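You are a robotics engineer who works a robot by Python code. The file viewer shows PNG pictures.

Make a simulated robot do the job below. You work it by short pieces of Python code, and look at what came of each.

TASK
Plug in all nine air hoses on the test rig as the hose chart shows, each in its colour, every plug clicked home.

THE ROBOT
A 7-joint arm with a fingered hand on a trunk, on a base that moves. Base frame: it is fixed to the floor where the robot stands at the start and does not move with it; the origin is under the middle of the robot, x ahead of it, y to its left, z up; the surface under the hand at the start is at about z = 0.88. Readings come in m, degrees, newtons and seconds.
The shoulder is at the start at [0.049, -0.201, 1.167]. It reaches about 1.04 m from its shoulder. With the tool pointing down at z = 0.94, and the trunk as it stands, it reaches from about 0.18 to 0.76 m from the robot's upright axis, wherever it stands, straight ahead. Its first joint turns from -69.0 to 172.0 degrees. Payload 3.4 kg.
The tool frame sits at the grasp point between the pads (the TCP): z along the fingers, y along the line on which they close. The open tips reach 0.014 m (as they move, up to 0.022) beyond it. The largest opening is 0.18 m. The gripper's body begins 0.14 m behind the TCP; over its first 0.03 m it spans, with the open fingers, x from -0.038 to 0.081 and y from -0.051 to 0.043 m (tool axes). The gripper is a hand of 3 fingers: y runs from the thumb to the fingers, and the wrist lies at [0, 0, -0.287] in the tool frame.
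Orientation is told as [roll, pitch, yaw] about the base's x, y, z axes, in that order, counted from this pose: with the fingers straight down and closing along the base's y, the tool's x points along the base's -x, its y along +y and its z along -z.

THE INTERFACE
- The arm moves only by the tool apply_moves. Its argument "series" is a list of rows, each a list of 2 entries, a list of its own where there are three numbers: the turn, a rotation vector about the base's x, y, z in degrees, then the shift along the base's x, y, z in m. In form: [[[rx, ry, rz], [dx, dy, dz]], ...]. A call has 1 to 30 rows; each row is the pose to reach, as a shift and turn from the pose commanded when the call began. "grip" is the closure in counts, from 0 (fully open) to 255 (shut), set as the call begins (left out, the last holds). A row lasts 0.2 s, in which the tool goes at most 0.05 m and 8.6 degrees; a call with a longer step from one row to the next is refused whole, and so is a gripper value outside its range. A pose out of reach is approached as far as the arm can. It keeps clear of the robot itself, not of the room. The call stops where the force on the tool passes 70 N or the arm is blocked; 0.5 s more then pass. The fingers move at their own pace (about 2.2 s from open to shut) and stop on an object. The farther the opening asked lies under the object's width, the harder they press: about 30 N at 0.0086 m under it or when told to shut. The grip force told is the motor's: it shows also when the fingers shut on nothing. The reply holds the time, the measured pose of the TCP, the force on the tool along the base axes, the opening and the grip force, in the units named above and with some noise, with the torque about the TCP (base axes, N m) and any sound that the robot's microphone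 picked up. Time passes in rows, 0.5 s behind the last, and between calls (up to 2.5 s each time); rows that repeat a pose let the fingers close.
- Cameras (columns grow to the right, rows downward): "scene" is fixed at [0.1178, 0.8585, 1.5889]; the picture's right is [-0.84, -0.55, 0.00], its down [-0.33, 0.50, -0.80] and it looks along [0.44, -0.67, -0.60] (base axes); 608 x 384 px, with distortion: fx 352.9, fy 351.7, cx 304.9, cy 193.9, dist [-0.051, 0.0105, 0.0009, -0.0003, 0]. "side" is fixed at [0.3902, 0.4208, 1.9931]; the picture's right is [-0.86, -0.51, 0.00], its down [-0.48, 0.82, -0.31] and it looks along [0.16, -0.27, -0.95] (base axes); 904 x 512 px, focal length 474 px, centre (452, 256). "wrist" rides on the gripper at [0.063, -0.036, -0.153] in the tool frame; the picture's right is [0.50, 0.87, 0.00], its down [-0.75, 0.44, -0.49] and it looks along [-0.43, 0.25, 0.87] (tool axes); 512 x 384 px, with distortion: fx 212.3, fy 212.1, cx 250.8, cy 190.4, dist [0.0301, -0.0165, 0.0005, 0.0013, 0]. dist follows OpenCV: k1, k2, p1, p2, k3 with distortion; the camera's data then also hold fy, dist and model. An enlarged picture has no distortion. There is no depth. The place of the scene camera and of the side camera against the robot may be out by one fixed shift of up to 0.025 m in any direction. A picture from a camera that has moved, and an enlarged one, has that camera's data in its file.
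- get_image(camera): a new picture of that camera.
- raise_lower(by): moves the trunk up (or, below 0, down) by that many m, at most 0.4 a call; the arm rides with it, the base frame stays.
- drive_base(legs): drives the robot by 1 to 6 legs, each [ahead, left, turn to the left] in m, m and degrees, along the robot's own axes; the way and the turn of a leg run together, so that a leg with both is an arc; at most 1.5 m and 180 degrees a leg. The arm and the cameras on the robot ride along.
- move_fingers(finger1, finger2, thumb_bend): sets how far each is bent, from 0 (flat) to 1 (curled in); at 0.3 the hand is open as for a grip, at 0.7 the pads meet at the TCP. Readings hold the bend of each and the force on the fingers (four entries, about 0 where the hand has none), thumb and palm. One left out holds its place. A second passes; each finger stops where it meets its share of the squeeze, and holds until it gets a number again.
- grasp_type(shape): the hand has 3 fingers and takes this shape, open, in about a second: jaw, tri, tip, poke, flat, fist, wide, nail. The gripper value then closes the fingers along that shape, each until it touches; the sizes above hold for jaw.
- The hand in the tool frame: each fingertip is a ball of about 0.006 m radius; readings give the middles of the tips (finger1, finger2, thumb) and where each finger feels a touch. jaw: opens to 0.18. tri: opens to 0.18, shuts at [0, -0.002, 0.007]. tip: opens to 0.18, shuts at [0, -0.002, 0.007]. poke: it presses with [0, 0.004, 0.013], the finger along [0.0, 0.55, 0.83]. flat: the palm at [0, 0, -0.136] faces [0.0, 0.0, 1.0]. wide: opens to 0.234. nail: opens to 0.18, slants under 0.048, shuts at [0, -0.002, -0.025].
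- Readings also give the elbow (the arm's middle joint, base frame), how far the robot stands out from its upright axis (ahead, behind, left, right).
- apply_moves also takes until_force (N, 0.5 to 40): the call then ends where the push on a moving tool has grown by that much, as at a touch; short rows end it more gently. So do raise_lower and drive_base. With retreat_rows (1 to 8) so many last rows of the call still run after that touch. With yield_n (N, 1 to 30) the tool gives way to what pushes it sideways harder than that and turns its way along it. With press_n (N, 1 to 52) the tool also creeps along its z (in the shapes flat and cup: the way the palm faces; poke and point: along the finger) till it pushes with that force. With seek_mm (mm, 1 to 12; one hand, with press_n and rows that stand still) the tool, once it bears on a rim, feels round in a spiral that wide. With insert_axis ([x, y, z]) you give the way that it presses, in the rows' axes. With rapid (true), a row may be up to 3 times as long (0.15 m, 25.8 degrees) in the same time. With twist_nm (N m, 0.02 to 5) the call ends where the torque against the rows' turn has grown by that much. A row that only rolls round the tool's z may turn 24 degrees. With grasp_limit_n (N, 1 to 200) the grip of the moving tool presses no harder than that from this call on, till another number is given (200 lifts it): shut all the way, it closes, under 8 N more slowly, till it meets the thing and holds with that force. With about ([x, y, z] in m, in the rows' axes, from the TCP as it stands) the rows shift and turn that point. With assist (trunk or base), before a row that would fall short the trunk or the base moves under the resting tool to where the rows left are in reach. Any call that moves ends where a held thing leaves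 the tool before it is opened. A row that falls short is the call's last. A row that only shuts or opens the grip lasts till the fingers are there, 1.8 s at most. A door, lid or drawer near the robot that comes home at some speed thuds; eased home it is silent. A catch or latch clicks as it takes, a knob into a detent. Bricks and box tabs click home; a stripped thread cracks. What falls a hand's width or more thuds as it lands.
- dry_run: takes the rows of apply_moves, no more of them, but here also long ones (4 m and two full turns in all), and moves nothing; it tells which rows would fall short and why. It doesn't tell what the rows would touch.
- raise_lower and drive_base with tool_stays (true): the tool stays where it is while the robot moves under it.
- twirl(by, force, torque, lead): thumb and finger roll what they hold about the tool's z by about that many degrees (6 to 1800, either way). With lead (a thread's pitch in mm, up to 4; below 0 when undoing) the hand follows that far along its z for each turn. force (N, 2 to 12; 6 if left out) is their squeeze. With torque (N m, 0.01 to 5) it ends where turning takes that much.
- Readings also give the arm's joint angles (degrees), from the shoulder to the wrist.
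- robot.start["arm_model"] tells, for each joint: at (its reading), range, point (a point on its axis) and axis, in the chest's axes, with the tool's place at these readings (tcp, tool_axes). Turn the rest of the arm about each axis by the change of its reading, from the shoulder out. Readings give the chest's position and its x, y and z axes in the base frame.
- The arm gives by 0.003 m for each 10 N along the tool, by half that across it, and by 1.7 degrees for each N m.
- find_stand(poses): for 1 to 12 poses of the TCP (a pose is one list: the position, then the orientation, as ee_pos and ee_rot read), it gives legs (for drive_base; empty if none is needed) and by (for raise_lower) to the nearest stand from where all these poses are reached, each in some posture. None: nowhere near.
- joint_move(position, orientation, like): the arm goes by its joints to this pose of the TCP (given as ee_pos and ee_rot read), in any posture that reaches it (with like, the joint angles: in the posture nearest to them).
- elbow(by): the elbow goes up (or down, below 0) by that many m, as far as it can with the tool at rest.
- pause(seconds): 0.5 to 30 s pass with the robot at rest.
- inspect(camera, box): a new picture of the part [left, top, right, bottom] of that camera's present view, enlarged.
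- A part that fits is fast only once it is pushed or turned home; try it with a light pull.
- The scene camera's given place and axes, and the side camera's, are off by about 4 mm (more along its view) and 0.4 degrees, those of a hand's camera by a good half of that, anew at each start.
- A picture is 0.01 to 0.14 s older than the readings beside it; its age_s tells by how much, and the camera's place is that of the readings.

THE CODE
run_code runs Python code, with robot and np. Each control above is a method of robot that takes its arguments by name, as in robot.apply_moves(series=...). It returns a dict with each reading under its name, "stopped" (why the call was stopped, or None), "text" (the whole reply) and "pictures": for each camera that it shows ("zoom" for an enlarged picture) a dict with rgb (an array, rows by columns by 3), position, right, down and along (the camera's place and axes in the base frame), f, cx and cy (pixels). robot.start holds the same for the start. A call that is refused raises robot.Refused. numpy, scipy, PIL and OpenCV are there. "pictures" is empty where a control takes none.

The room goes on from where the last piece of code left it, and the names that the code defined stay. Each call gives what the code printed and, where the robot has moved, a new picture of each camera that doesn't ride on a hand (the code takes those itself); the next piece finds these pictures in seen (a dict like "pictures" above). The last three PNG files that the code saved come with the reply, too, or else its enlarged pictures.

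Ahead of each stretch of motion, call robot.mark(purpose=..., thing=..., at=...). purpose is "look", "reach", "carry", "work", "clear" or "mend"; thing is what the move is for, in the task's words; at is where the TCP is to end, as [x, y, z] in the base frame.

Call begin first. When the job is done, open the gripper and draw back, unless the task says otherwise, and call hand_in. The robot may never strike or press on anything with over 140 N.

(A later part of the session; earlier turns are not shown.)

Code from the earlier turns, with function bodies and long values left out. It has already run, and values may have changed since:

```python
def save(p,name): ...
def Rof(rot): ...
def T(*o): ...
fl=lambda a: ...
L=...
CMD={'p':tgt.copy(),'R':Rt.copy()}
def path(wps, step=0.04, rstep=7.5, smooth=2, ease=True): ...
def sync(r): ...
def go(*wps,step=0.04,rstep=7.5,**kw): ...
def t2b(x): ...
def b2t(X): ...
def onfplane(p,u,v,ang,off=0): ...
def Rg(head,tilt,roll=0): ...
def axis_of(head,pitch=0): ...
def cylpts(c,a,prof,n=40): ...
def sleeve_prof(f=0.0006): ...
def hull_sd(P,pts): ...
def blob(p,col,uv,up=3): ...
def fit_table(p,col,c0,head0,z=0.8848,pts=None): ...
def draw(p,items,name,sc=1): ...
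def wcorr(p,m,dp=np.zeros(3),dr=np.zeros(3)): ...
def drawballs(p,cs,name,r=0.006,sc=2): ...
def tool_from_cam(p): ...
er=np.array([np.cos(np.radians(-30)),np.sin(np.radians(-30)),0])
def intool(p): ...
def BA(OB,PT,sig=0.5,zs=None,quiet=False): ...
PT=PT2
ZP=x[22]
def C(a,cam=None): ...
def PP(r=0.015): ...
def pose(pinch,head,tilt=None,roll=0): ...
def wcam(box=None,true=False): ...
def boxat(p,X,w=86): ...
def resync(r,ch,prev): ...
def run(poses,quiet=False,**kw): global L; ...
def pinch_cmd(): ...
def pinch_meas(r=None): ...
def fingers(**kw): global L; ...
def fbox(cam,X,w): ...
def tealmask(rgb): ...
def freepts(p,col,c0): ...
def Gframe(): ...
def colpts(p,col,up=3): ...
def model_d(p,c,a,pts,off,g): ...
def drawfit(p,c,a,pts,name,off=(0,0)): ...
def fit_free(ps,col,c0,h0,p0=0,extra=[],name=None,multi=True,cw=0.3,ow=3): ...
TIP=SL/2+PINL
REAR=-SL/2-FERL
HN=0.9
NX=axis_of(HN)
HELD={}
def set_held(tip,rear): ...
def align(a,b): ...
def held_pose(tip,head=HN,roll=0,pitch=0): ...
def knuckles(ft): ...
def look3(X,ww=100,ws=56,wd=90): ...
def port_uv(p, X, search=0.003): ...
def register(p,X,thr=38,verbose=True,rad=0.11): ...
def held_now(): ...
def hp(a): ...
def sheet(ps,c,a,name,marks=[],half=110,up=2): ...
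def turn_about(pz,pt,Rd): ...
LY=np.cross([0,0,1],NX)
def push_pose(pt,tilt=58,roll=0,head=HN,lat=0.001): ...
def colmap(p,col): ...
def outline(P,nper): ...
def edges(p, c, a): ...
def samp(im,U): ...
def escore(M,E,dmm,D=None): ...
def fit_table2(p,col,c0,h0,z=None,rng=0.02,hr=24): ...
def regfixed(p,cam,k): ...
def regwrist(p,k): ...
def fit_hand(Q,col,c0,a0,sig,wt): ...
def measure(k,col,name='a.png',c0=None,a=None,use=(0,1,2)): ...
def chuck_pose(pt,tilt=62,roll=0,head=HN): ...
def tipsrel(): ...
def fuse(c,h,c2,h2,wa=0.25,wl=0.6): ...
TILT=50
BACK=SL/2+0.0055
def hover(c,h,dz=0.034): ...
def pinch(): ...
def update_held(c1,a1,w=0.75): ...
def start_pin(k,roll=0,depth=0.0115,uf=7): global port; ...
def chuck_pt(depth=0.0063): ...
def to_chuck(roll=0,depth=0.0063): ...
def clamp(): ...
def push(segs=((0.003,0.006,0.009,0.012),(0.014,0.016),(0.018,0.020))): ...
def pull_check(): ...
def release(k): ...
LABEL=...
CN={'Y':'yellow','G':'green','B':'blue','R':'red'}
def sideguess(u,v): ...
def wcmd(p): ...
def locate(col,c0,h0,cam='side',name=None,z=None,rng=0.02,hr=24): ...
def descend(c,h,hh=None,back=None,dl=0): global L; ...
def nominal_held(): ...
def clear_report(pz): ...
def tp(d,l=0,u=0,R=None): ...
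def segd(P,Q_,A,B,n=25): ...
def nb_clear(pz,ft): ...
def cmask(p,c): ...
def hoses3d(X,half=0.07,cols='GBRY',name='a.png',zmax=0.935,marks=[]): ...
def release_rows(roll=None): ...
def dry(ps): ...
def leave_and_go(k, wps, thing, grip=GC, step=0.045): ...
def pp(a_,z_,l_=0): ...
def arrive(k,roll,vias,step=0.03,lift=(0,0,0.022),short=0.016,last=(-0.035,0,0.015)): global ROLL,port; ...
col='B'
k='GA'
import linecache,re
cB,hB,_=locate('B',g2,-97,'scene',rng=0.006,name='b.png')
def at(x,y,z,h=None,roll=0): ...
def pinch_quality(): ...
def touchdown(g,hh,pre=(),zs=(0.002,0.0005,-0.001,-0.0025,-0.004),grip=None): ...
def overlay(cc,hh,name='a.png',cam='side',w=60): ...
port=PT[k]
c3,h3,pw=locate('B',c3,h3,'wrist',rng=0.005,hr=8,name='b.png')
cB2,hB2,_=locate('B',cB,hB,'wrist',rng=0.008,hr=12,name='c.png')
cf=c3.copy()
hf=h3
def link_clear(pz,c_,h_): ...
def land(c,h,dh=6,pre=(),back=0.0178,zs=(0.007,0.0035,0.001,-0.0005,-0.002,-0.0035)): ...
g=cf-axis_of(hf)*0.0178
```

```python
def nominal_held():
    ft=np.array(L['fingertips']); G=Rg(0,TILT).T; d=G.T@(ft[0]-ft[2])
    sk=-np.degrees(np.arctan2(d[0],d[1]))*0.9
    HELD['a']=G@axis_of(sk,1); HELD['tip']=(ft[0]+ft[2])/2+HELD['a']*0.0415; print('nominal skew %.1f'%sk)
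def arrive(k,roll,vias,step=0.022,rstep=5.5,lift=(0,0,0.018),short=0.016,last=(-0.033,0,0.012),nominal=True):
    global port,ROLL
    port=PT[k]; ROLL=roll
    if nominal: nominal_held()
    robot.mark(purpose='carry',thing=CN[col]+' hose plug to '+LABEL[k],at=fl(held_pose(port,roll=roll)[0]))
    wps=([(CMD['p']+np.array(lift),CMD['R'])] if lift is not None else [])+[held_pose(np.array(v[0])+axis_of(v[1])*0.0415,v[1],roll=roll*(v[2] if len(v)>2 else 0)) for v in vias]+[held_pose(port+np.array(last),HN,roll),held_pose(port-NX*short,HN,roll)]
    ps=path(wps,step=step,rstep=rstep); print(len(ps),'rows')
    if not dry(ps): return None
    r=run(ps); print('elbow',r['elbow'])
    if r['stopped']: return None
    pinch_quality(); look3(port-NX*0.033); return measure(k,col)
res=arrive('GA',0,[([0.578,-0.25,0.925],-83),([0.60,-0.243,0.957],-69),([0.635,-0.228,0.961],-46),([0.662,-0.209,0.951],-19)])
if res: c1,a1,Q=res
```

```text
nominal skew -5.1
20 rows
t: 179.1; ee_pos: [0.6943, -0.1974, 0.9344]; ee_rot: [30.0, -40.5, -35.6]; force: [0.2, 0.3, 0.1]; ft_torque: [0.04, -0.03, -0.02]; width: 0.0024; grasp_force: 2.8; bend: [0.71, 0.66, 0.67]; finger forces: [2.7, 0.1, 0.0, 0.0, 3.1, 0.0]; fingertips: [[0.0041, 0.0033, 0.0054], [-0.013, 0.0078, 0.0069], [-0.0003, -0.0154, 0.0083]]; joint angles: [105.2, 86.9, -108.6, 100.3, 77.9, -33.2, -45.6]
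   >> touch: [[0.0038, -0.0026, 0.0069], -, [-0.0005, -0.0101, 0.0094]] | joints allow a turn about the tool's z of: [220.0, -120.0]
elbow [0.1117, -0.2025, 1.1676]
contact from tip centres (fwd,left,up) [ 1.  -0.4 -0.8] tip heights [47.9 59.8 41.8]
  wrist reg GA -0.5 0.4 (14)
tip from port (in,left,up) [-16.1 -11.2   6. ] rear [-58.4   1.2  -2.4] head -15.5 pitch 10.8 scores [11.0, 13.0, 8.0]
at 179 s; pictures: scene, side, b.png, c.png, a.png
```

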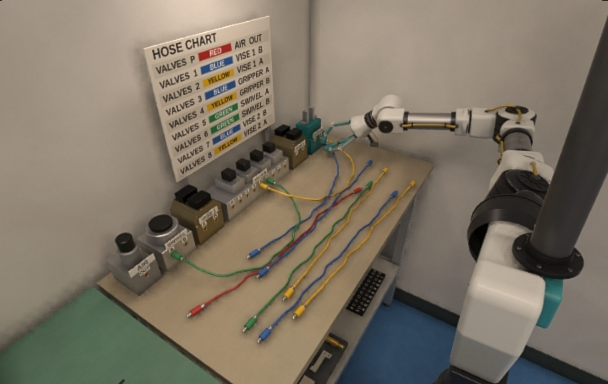

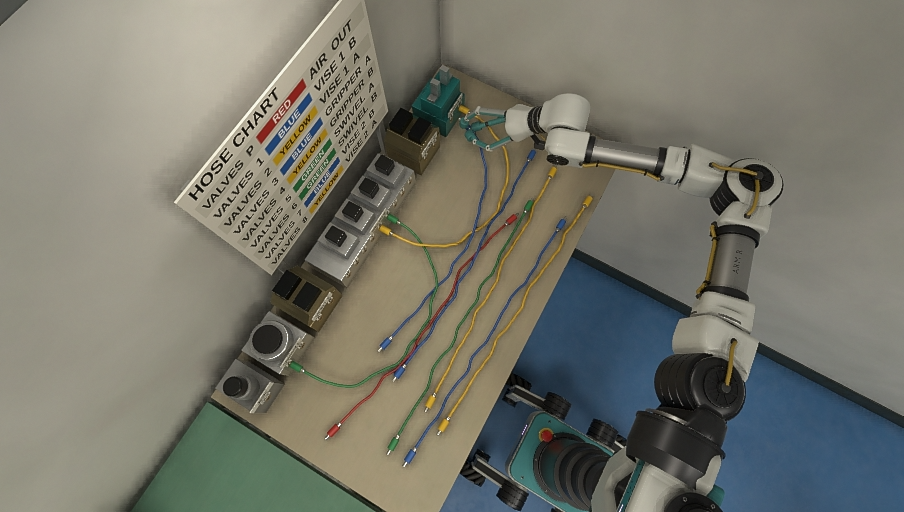

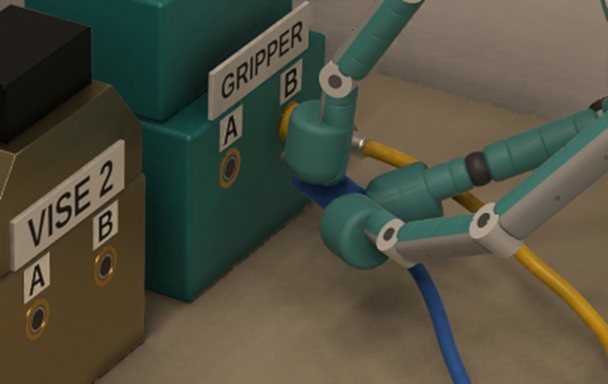

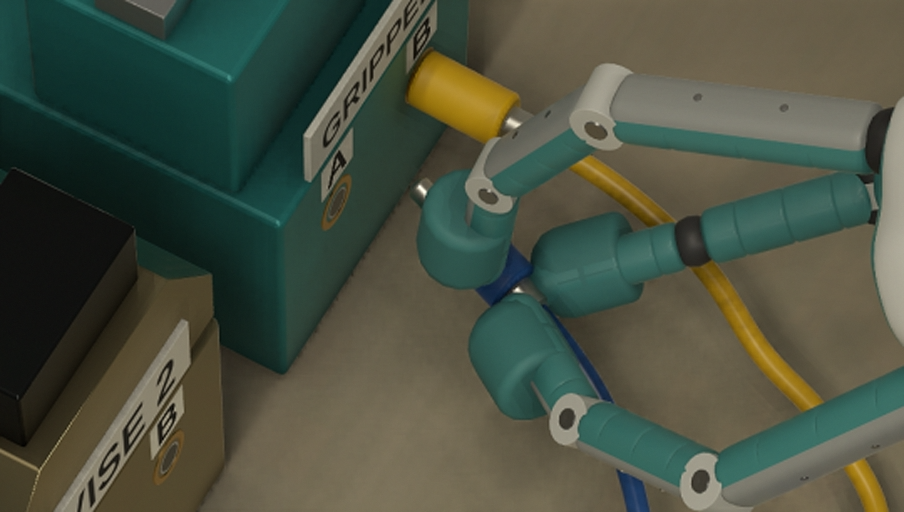

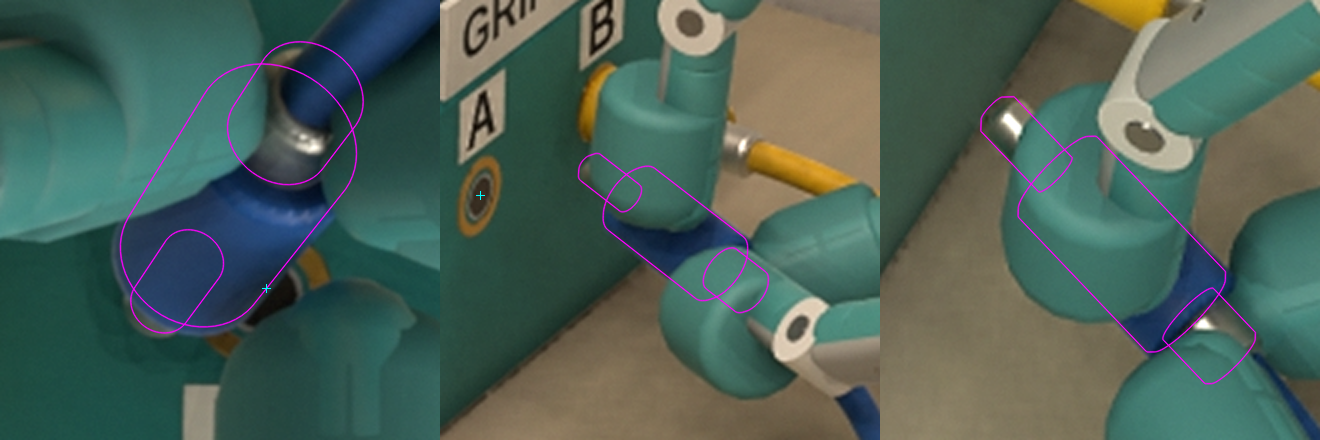

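```python
set_held(c1+a1*TIP,c1+a1*REAR)
def aim(d,l=0,u=0,head=HN,pitch=0):
    # pose that puts the held tip at (d,l,u) from the port with the least turn of the hand
    a=CMD['R']@HELD['a']; R=align(a,axis_of(head,pitch))@CMD['R']
    return (port+NX*d+LY*l+np.array([0,0,u])-R@HELD['tip'],R)
for hd,pt_ in ((HN,0),(-5,3),(-7,5)):
    print(hd,pt_); clear_report(aim(0.008,0,0,hd,pt_))
```

```text
len 44.9 head -15.5 pitch 10.8 | in hand: tip [ 41.3 -18.4   8.8] skew -21.5 nose 11.7
0.9 0
finger2 ball,K2,K1 [[-21.0, 8.0, 15.0], [-16.0, 8.0, 53.0], [-32.0, -0.0, 102.0]]  f1 [[-37.0, 8.0, 5.0], [-71.0, 22.0, 16.0], [-114.0, 23.0, 50.0]]  thumb [[-32.0, -10.0, -1.0], [-50.0, -43.0, 11.0], [-80.0, -72.0, 45.0]]
-5 3
finger2 ball,K2,K1 [[-21.0, 11.0, 13.0], [-18.0, 11.0, 52.0], [-37.0, 4.0, 100.0]]  f1 [[-36.0, 12.0, 3.0], [-69.0, 30.0, 12.0], [-114.0, 35.0, 44.0]]  thumb [[-33.0, -6.0, -3.0], [-54.0, -37.0, 7.0], [-89.0, -62.0, 40.0]]
-7 5
finger2 ball,K2,K1 [[-21.0, 12.0, 12.0], [-19.0, 12.0, 51.0], [-40.0, 6.0, 99.0]]  f1 [[-35.0, 14.0, 2.0], [-69.0, 33.0, 9.0], [-114.0, 40.0, 40.0]]  thumb [[-33.0, -5.0, -5.0], [-56.0, -35.0, 5.0], [-92.0, -59.0, 37.0]]
at 179 s; pictures: none, as the robot has not moved
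```

```python
r=go(aim(-0.007,0,0,-2,1.5),step=0.006,rstep=4); pinch_quality()
look3(port-NX*0.028); c1,a1,Q=measure(k,col)
```

```text
t: 181.2; ee_pos: [0.7036, -0.197, 0.9359]; ee_rot: [24.6, -32.4, -19.0]; force: [-0.8, -0.5, -0.6]; ft_torque: [0.03, -0.01, 0.02]; width: 0.0019; grasp_force: 0.0; bend: [0.68, 0.66, 0.68]; finger forces: [0.0, 0.1, 0.0, 0.0, 0.1, 0.0]; fingertips: [[0.0091, 0.005, 0.0063], [-0.013, 0.0078, 0.0069], [-0.0008, -0.009, 0.0064]]; joint angles: [107.1, 78.3, -103.5, 82.9, 106.2, -50.5, -78.8]
   >> joints allow a turn about the tool's z of: [250.0, -90.0] | stopped in row 7: the held thing left the tool; the commanded pose is now the measured one
touch None
  wrist reg GA -1.5 -0.9 (68)
tip from port (in,left,up) [-6.6  5.4 -5.2] rear [-50.8   1.3   2. ] head 6.1 pitch -9.3 scores [0.0, 0.8, 2.5]
at 181 s; pictures: scene, side, b.png, c.png, a.png
```

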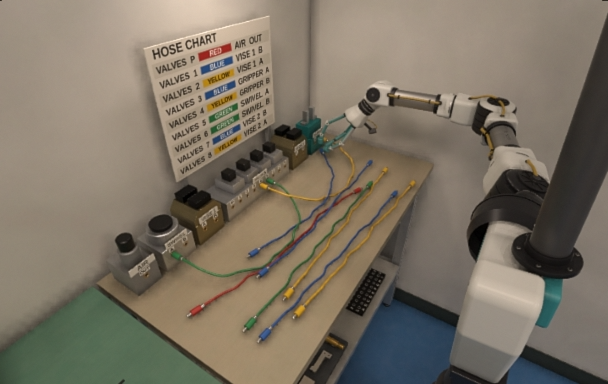

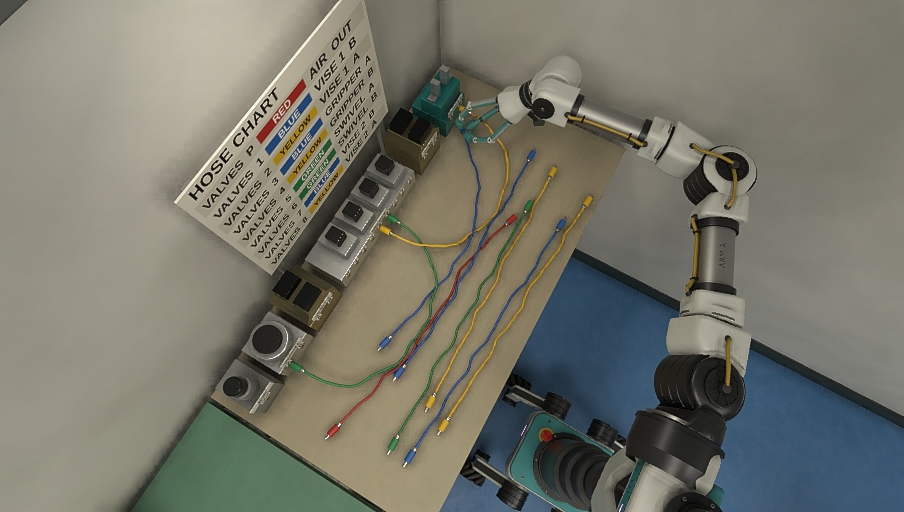

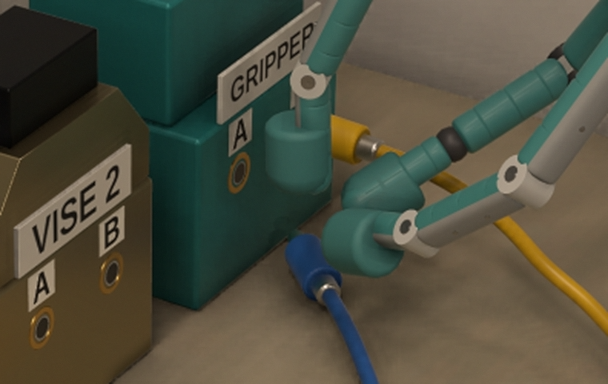

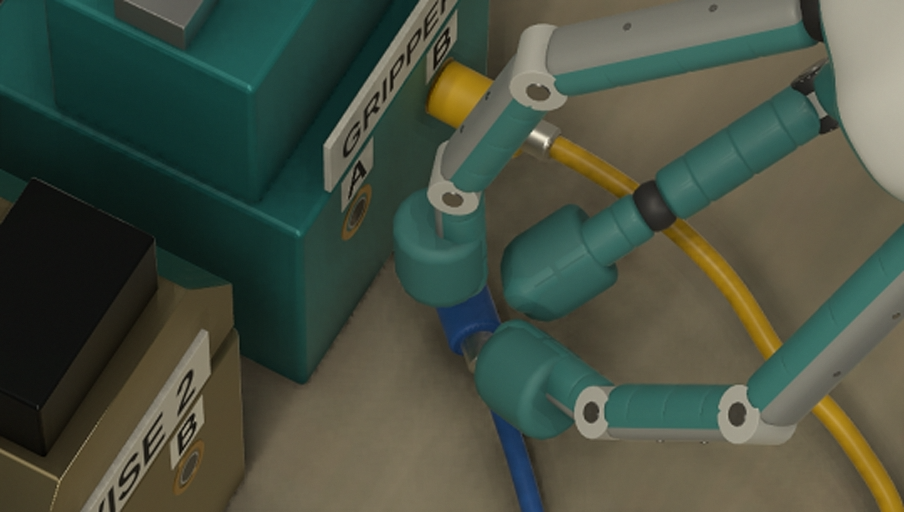

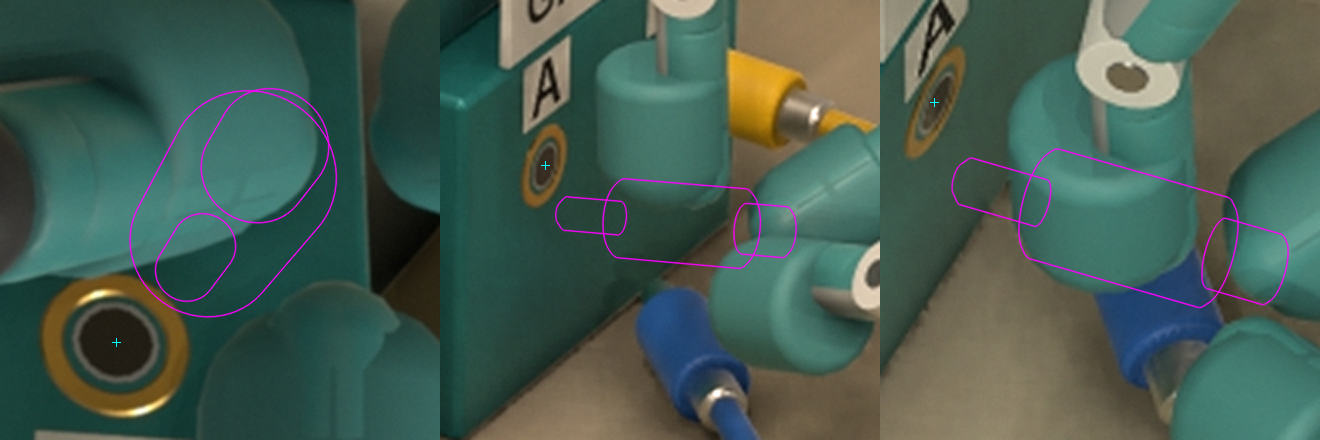

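```python
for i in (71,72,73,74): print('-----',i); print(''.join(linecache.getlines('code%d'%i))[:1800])
cN,hN_,_=locate('B',np.array([0.715,-0.205,ZP]),-35,'scene',rng=0.02,name='a.png')
```

```text
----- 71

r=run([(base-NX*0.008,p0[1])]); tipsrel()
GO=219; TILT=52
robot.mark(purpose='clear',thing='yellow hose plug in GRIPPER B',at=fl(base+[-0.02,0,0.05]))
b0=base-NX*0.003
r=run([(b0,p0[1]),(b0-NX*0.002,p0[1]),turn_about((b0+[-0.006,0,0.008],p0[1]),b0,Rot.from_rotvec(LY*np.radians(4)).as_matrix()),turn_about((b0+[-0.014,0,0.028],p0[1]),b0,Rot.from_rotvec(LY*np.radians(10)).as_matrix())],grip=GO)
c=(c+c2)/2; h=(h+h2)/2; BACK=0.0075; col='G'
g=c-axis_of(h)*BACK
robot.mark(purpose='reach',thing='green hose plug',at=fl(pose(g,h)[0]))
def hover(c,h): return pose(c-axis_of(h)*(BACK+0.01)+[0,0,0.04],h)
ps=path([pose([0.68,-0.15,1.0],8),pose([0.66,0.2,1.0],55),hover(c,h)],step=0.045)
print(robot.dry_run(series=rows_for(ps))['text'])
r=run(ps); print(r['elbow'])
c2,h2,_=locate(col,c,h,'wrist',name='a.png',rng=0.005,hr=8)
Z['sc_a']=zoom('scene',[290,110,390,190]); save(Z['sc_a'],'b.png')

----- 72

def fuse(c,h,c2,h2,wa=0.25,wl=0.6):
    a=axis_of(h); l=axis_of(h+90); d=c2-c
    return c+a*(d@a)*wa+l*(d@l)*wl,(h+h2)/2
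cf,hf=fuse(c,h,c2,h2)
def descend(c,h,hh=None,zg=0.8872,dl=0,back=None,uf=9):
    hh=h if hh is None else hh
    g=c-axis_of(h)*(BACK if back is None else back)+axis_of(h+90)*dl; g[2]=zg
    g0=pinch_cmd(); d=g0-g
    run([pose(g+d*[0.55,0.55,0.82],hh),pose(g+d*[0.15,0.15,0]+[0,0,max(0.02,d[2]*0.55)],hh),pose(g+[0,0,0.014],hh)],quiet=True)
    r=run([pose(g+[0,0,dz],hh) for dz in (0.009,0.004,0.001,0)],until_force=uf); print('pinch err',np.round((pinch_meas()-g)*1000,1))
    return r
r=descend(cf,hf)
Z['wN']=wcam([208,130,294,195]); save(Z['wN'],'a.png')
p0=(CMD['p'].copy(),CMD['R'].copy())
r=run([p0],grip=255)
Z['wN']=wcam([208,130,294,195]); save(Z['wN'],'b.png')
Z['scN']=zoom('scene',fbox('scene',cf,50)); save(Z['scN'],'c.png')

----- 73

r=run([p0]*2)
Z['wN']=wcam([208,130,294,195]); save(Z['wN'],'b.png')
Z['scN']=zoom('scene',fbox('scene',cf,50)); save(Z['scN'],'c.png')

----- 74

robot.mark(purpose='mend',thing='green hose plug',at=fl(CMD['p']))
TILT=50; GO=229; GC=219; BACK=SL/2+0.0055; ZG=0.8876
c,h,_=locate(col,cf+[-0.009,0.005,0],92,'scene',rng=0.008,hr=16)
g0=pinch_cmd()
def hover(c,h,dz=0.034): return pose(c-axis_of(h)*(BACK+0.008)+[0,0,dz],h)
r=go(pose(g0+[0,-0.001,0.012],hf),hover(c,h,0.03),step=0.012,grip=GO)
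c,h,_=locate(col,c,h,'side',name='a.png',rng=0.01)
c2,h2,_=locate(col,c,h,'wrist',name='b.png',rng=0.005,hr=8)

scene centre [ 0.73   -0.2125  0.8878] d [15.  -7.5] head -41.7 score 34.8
at 181 s; pictures: a.png
```

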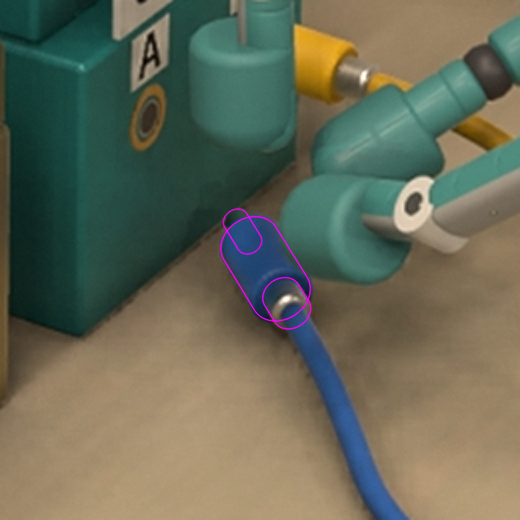

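```python
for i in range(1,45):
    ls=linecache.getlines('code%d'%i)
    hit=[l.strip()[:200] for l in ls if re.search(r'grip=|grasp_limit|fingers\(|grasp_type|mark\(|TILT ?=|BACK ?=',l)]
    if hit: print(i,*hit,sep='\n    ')
print(robot.start.keys())
```

```text
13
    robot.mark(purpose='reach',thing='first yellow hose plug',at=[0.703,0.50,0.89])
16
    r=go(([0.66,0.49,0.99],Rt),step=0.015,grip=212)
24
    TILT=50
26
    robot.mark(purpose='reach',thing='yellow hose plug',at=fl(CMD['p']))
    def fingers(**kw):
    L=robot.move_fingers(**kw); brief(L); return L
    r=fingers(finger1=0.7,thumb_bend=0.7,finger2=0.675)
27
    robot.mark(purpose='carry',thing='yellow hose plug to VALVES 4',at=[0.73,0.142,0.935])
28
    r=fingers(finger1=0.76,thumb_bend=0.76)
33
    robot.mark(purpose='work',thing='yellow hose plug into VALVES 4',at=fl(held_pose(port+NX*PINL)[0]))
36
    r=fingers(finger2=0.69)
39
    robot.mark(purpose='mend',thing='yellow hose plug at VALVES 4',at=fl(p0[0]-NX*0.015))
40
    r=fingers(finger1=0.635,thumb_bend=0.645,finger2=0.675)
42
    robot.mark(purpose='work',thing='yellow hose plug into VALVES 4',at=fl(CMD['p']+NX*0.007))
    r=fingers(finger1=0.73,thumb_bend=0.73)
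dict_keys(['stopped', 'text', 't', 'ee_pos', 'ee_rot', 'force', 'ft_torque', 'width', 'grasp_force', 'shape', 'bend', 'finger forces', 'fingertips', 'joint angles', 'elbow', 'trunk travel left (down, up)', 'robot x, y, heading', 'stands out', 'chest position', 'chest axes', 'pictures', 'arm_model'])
at 181 s; pictures: none, as the robot has not moved
```

```python
BACK=0.007; GO=219
c,h=cN,hN_
robot.mark(purpose='mend',thing='blue hose plug',at=fl(pose(c-axis_of(h)*BACK,h+4)[0]))
hv=pose(c-axis_of(h)*(BACK+0.010)+[0,0,0.024],h+4)
mid=pose([0.703,-0.199,0.926],-10,46)
port=PT['GA']; clear_report(hv); clear_report(pose(c-axis_of(h)*BACK,h+4))
ps=path([mid,hv],step=0.012,rstep=7.5)
if dry(ps):
    r=run(ps,grip=GO); print(r['elbow'])
    c2,h2,pw=locate('B',c,h,'wrist',rng=0.005,hr=8,name='a.png')
    c3,h3,_=locate('B',c,h,'scene',rng=0.005,hr=8,name='b.png')
    c4,h4,_=locate('B',c,h,'side',rng=0.005,hr=8,name='c.png')
```

```text
finger2 ball,K2,K1 [[-26.0, -9.0, 4.0], [-28.0, -8.0, 43.0], [-49.0, 9.0, 88.0]]  f1 [[-31.0, 6.0, -11.0], [-38.0, 44.0, -6.0], [-63.0, 84.0, 20.0]]  thumb [[-41.0, -8.0, -10.0], [-79.0, -10.0, -5.0], [-125.0, 6.0, 20.0]]
finger2 ball,K2,K1 [[-18.0, -16.0, -20.0], [-20.0, -15.0, 19.0], [-42.0, 3.0, 64.0]]  f1 [[-24.0, -1.0, -35.0], [-30.0, 37.0, -30.0], [-55.0, 77.0, -4.0]]  thumb [[-33.0, -15.0, -34.0], [-72.0, -17.0, -29.0], [-118.0, -1.0, -4.0]]
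t: 183.7; ee_pos: [0.7152, -0.1996, 0.9215]; ee_rot: [31.1, -41.7, -80.1]; force: [-1.3, -0.7, -0.4]; ft_torque: [0.04, 0.02, -0.02]; width: 0.0262; grasp_force: 0.1; bend: [0.64, 0.64, 0.64]; finger forces: [0.1, 0.1, 0.0, 0.1, 0.1, 0.0]; fingertips: [[0.0171, 0.0087, 0.0071], [-0.0162, 0.0099, 0.007], [-0.0002, -0.0191, 0.0073]]; joint angles: [100.1, 73.5, -112.4, 104.0, 32.8, -63.0, 31.0]
   >> joints allow a turn about the tool's z of: [150.0, -210.0]
[0.1978, -0.1784, 1.1699]
wrist centre [ 0.7339 -0.216   0.8878] d [ 3.8 -3.5] head -41.6 score 29.0
scene centre [ 0.7291 -0.2121  0.8878] d [-0.9  0.4] head -43.6 score 24.5
side centre [ 0.7298 -0.2129  0.8878] d [-0.3 -0.4] head -41.9 score 41.6
at 184 s; pictures: scene, side, a.png, b.png, c.png
```

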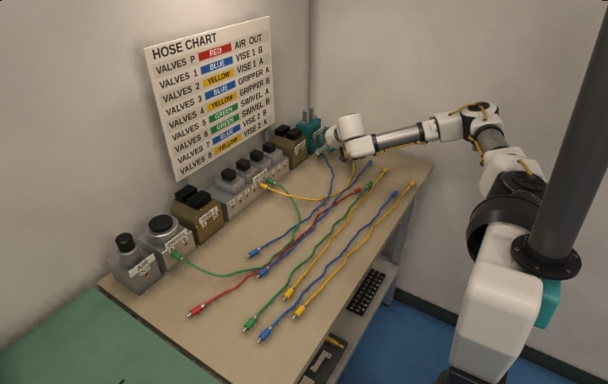

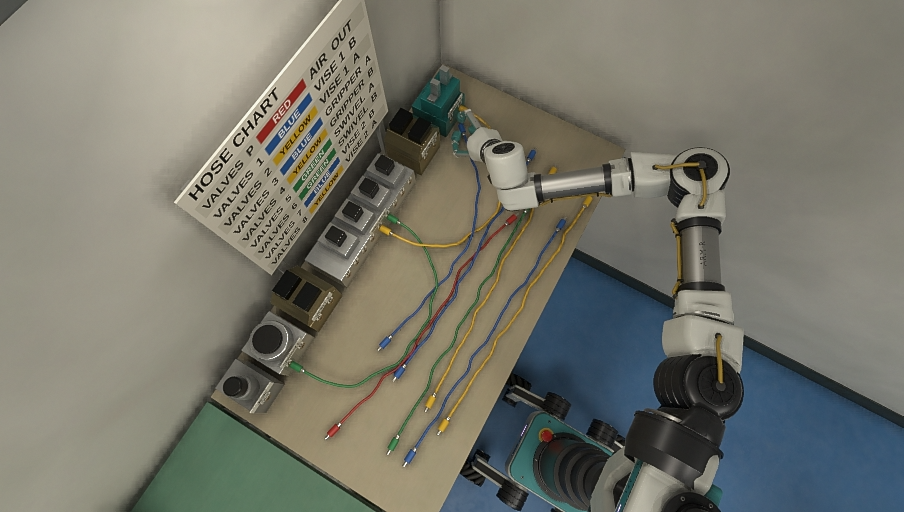

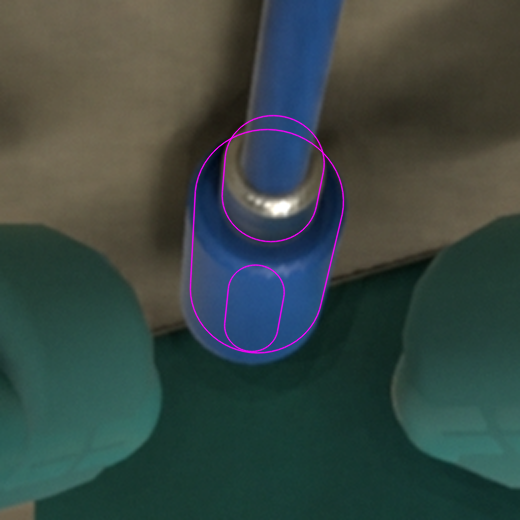

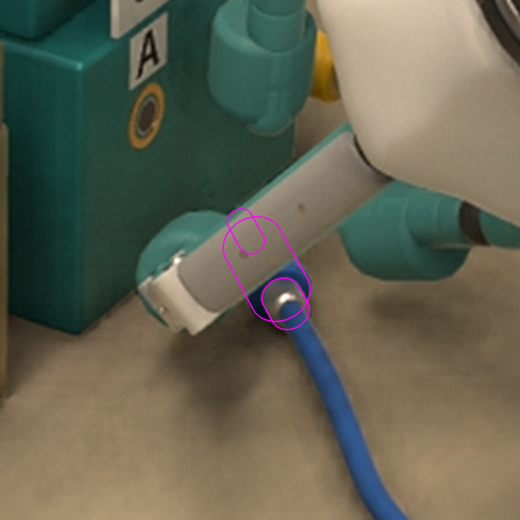

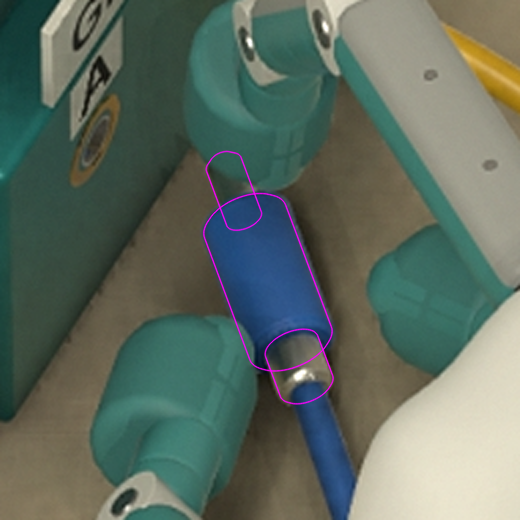

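```python
BACK=0.0088
cf,hf=fuse(c4,h4,c2,h2,wa=0.1,wl=0.6)
g=cf-axis_of(hf)*BACK; g[2]=0.8885
ok=land(cf,hf,dh=4,back=BACK,pre=[pose(g-axis_of(hf)*0.004+[0,0,0.014],hf+4)])
def pinch(b=0.70,f2=0.672):
    r=fingers(finger1=b,thumb_bend=b,finger2=f2)
    ft=np.array(r['fingertips']); d=np.linalg.norm(ft[0]-ft[2])*1000; ff=r['finger forces']
    ok=min(ff[0],ff[4])>3 and 19.5<d<26
    print('pinch: tips %.1f mm apart, offset %.1f'%(d,(ft[0]-ft[2])@er*1000),'OK' if ok else 'NOT OK'); pinch_quality(); return ok
if ok: ok=pinch()
overlay(cf,hf); save(wcam(boxat(wcmd(wcam()),cf,110)),'b.png')
```

```text
down: cmd z 0.8896 off [-1.8  0.7  1.1] tip heights [ 5.7 28.4  7.1] fingers [0.1, 0.1, 0.0, 0.1, 1.1, 0.0] force [-0.5, -0.4, 0.3] [None, None, [0.0038, -0.0191, 0.0136]] True
t: 187.0; ee_pos: [0.7224, -0.2047, 0.9019]; ee_rot: [31.3, -41.8, -80.1]; force: [0.4, 1.0, 3.5]; ft_torque: [-0.05, -0.03, 0.0]; width: 0.0066; grasp_force: 13.5; bend: [0.71, 0.67, 0.68]; finger forces: [10.7, 0.0, 0.0, 0.1, 15.8, 0.0]; fingertips: [[0.0018, 0.0037, 0.0062], [-0.0103, 0.0076, 0.0077], [0.0004, -0.0168, 0.0112]]; joint angles: [97.5, 72.4, -112.4, 101.2, 31.1, -60.3, 32.5]
   >> mean force: [0.12, 0.33, 1.68] | touch: [[0.0027, 0.0002, 0.009], -, [0.0012, -0.0152, 0.0126]]
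pinch: tips 21.1 mm apart, offset -9.0 OK
contact from tip centres (fwd,left,up) [ 0.8 -0.4 -2.3] tip heights [16.7 25.3  6.5]
at 187 s; pictures: scene, side, a.png, b.png
```

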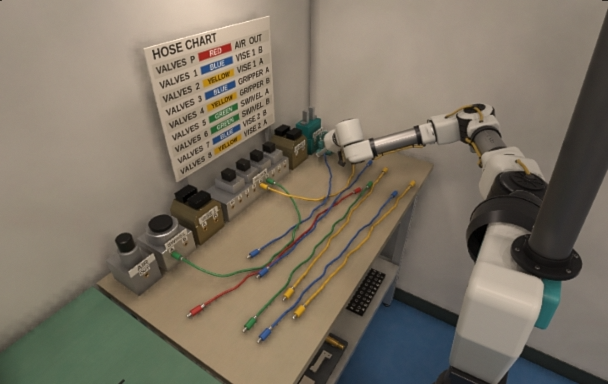

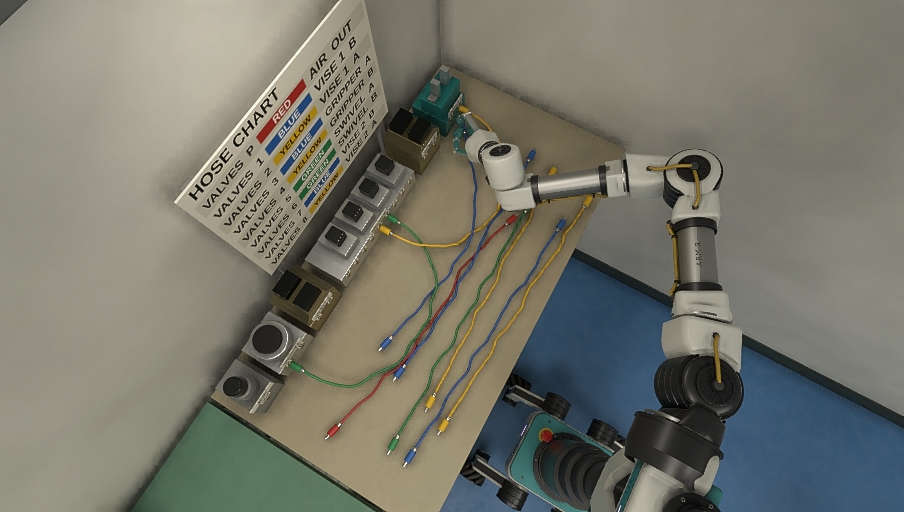

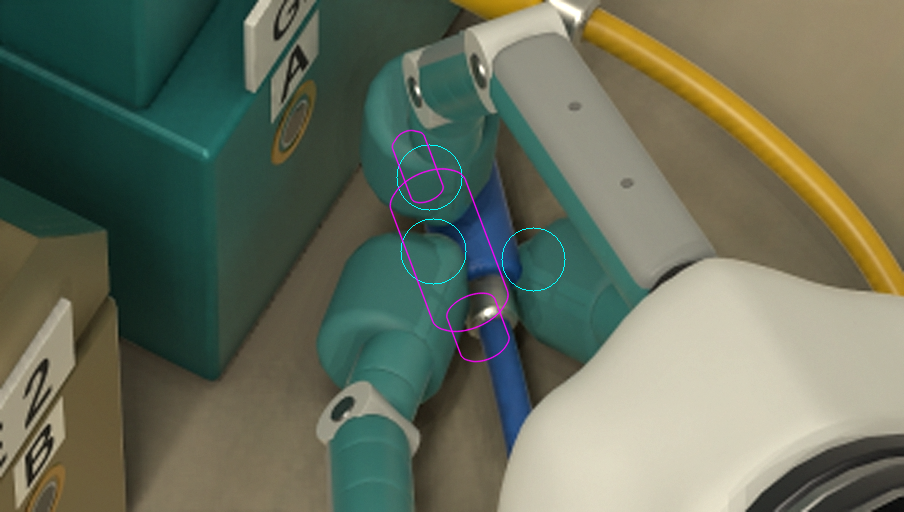

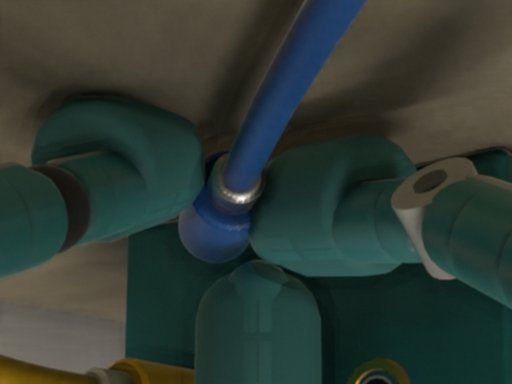

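```python
PT_=0.0242+0.0075
def nominal_held(sk=None):
    ft=np.array(L['fingertips']); G=Rg(0,TILT).T; d=G.T@(ft[0]-ft[2])
    if sk is None: sk=float(np.clip(-np.degrees(np.arctan2(d[0],d[1]))*0.8,-12,8))
    HELD['a']=G@axis_of(sk,1); HELD['tip']=(ft[0]+ft[2])/2+HELD['a']*PT_; print('nominal skew %.1f'%sk)
nominal_held(-6)
robot.mark(purpose='carry',thing='blue hose plug to GRIPPER A',at=fl(held_pose(port)[0]))
g0=pinch_cmd(); hh=hf+4
r=run([pose(g0+[-0.001,0.0005,0.003],hh),pose(g0+[-0.005,0.002,0.011],hh+2),pose(g0+[-0.011,0.005,0.021],hh+6),pose(g0+[-0.016,0.007,0.028],hh+10)])
pinch_quality()
look3(port-NX*0.033); c1,a1,Q=measure(k,col)
```

```text
nominal skew -6.0
t: 188.4; ee_pos: [0.7059, -0.199, 0.9267]; ee_rot: [30.7, -41.6, -69.8]; force: [0.3, 0.0, -0.2]; ft_torque: [-0.02, 0.02, 0.0]; width: 0.0077; grasp_force: 10.2; bend: [0.71, 0.67, 0.68]; finger forces: [9.7, 0.0, 0.0, 0.0, 10.2, 0.0]; fingertips: [[0.0018, 0.0006, 0.0057], [-0.0103, 0.0076, 0.0077], [-0.0003, -0.0212, 0.0131]]; joint angles: [99.9, 79.5, -110.9, 106.7, 33.6, -54.0, 20.4]
   >> touch: [[0.002, -0.0031, 0.0106], -, [-0.0002, -0.0171, 0.0112]] | joints allow a turn about the tool's z of: [150.0, -200.0]
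contact from tip centres (fwd,left,up) [ 1.1  0.2 -1. ] tip heights [40.6 50.  28.9]
  wrist reg GA -1.0 0.0 (69)
tip from port (in,left,up) [-23.7 -27.1 -10.4] rear [-58.6   1.2  -9.3] head -38.1 pitch -1.4 scores [10.4, 9.5, 18.6]
at 188 s; pictures: scene, side, b.png, c.png, a.png
```

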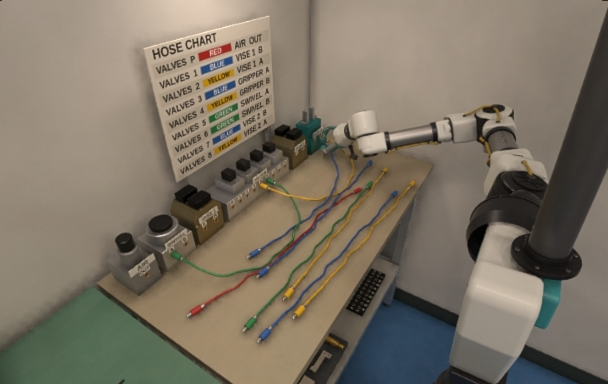

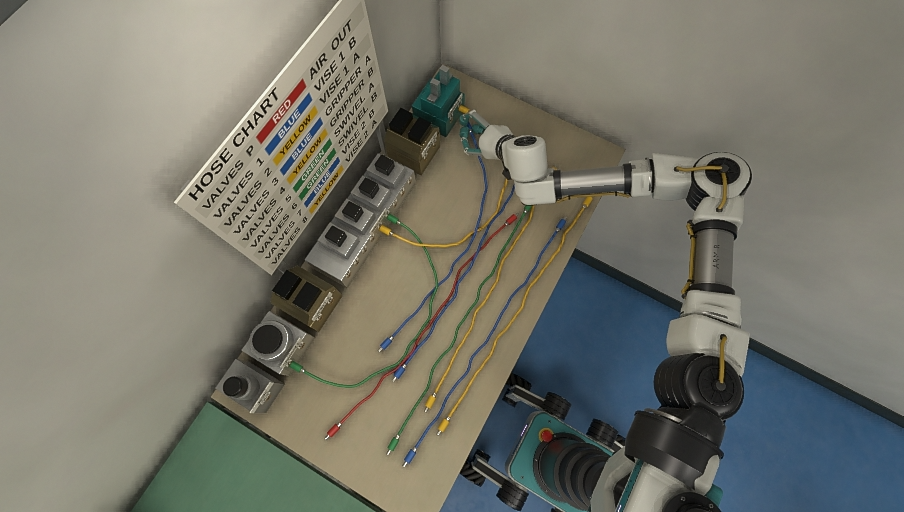

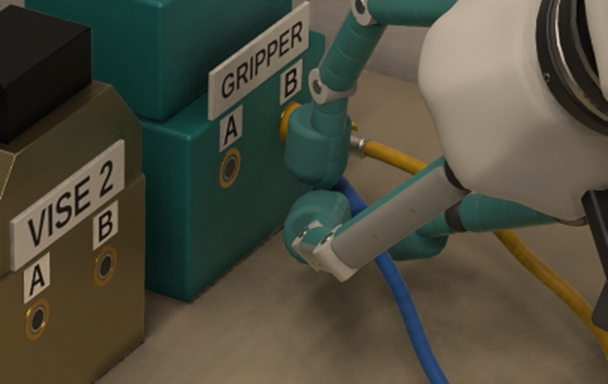

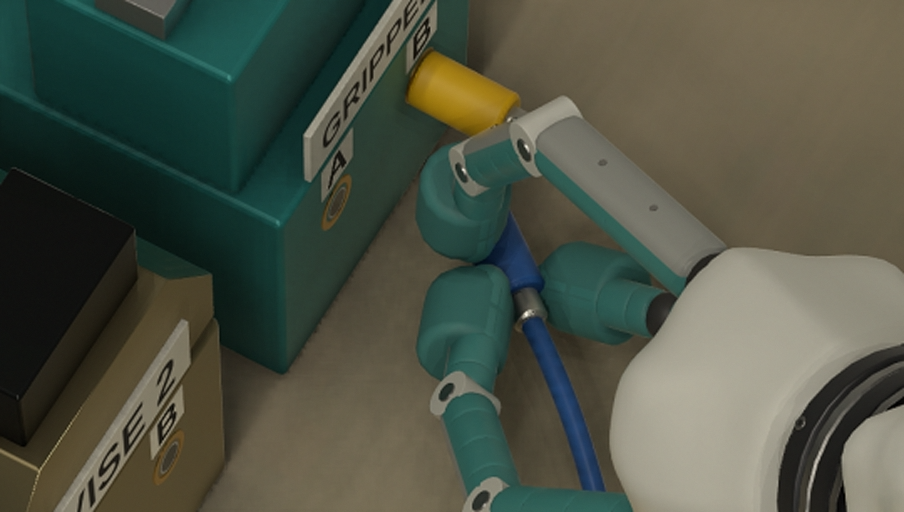

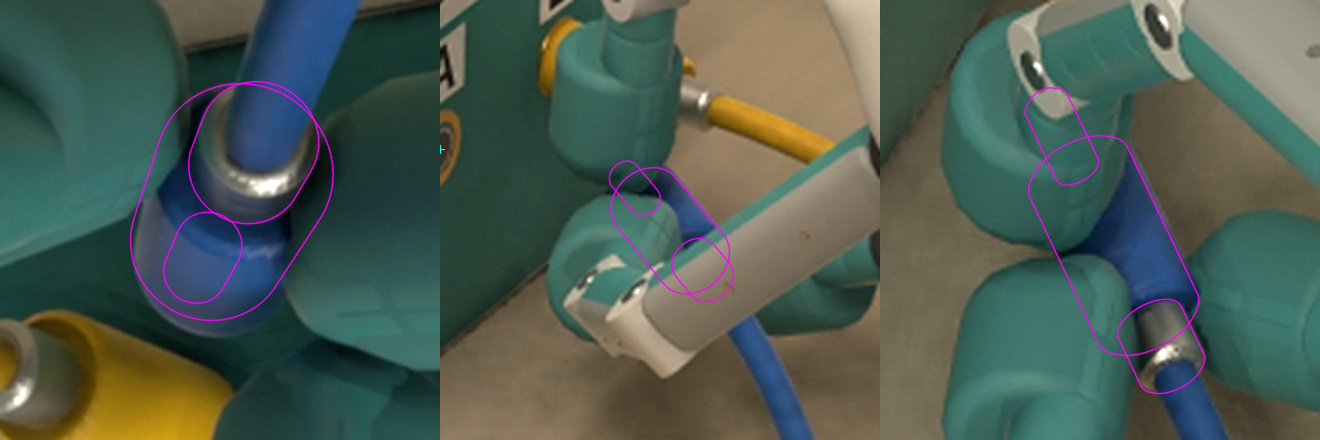

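```python
def balls_on_plug(c,a):
    B=CMD['p']+np.array(L['fingertips'])@CMD['R'].T; out=[]
    for X in B:
        d=X-c; out.append((round(d@a*1000,1),round(np.linalg.norm(d-a*(d@a))*1000,1)))
    print('tips along plug / off axis',[(float(x),float(y)) for x,y in out])
set_held(c1+a1*TIP,c1+a1*REAR); balls_on_plug(c1,a1)
clear_report(held_pose(port+NX*0.008))
ps=path([held_pose(port+[-0.02,-0.008,-0.001],-14),held_pose(port-NX*0.012)],step=0.008,rstep=6)
if dry(ps):
    r=run(ps); pinch_quality(); print(r['elbow'])
    look3(port-NX*0.03); c1,a1,Q=measure(k,col); balls_on_plug(c1,a1)
```

```text
len 44.9 head -38.1 pitch -1.4 | in hand: tip [ 33.4 -13.2  -2.9] skew -10.3 nose -1.4
tips along plug / off axis [(-8.5, 11.8), (1.6, 20.5), (-4.8, 11.4)]
finger2 ball,K2,K1 [[-15.0, 11.0, 17.0], [-17.0, 10.0, 56.0], [-46.0, 5.0, 102.0]]  f1 [[-25.0, 9.0, 8.0], [-57.0, 31.0, 10.0], [-107.0, 41.0, 34.0]]  thumb [[-21.0, -11.0, -4.0], [-48.0, -39.0, 4.0], [-91.0, -59.0, 32.0]]
t: 190.5; ee_pos: [0.7042, -0.1951, 0.9372]; ee_rot: [32.1, -42.7, -31.7]; force: [-0.8, 0.0, -0.3]; ft_torque: [0.01, 0.0, -0.02]; width: 0.008; grasp_force: 10.5; bend: [0.72, 0.67, 0.67]; finger forces: [11.2, 0.1, 0.0, 0.0, 10.6, 0.1]; fingertips: [[-0.0021, 0.0002, 0.0051], [-0.0121, 0.0073, 0.0072], [0.0002, -0.022, 0.0116]]; joint angles: [103.9, 86.2, -106.2, 97.1, 88.9, -30.6, -59.8]
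   >> touch: [[-0.0007, -0.0034, 0.0097], -, [-0.0015, -0.0178, 0.0115]] | joints allow a turn about the tool's z of: [230.0, -110.0]
contact from tip centres (fwd,left,up) [ 1.9  0.2 -1.2] tip heights [54.  62.3 39.8]
[0.1182, -0.2005, 1.1693]
  wrist reg GA -0.2 3.3 (12)
tip from port (in,left,up) [-10.3 -10.6   7.8] rear [-53.    0.6  -0.4] head -13.9 pitch 10.5 scores [12.5, 1.9, 1.1]
tips along plug / off axis [(-10.5, 12.8), (-1.3, 21.1), (-8.4, 10.6)]
at 191 s; pictures: scene, side, b.png, c.png, a.png
```

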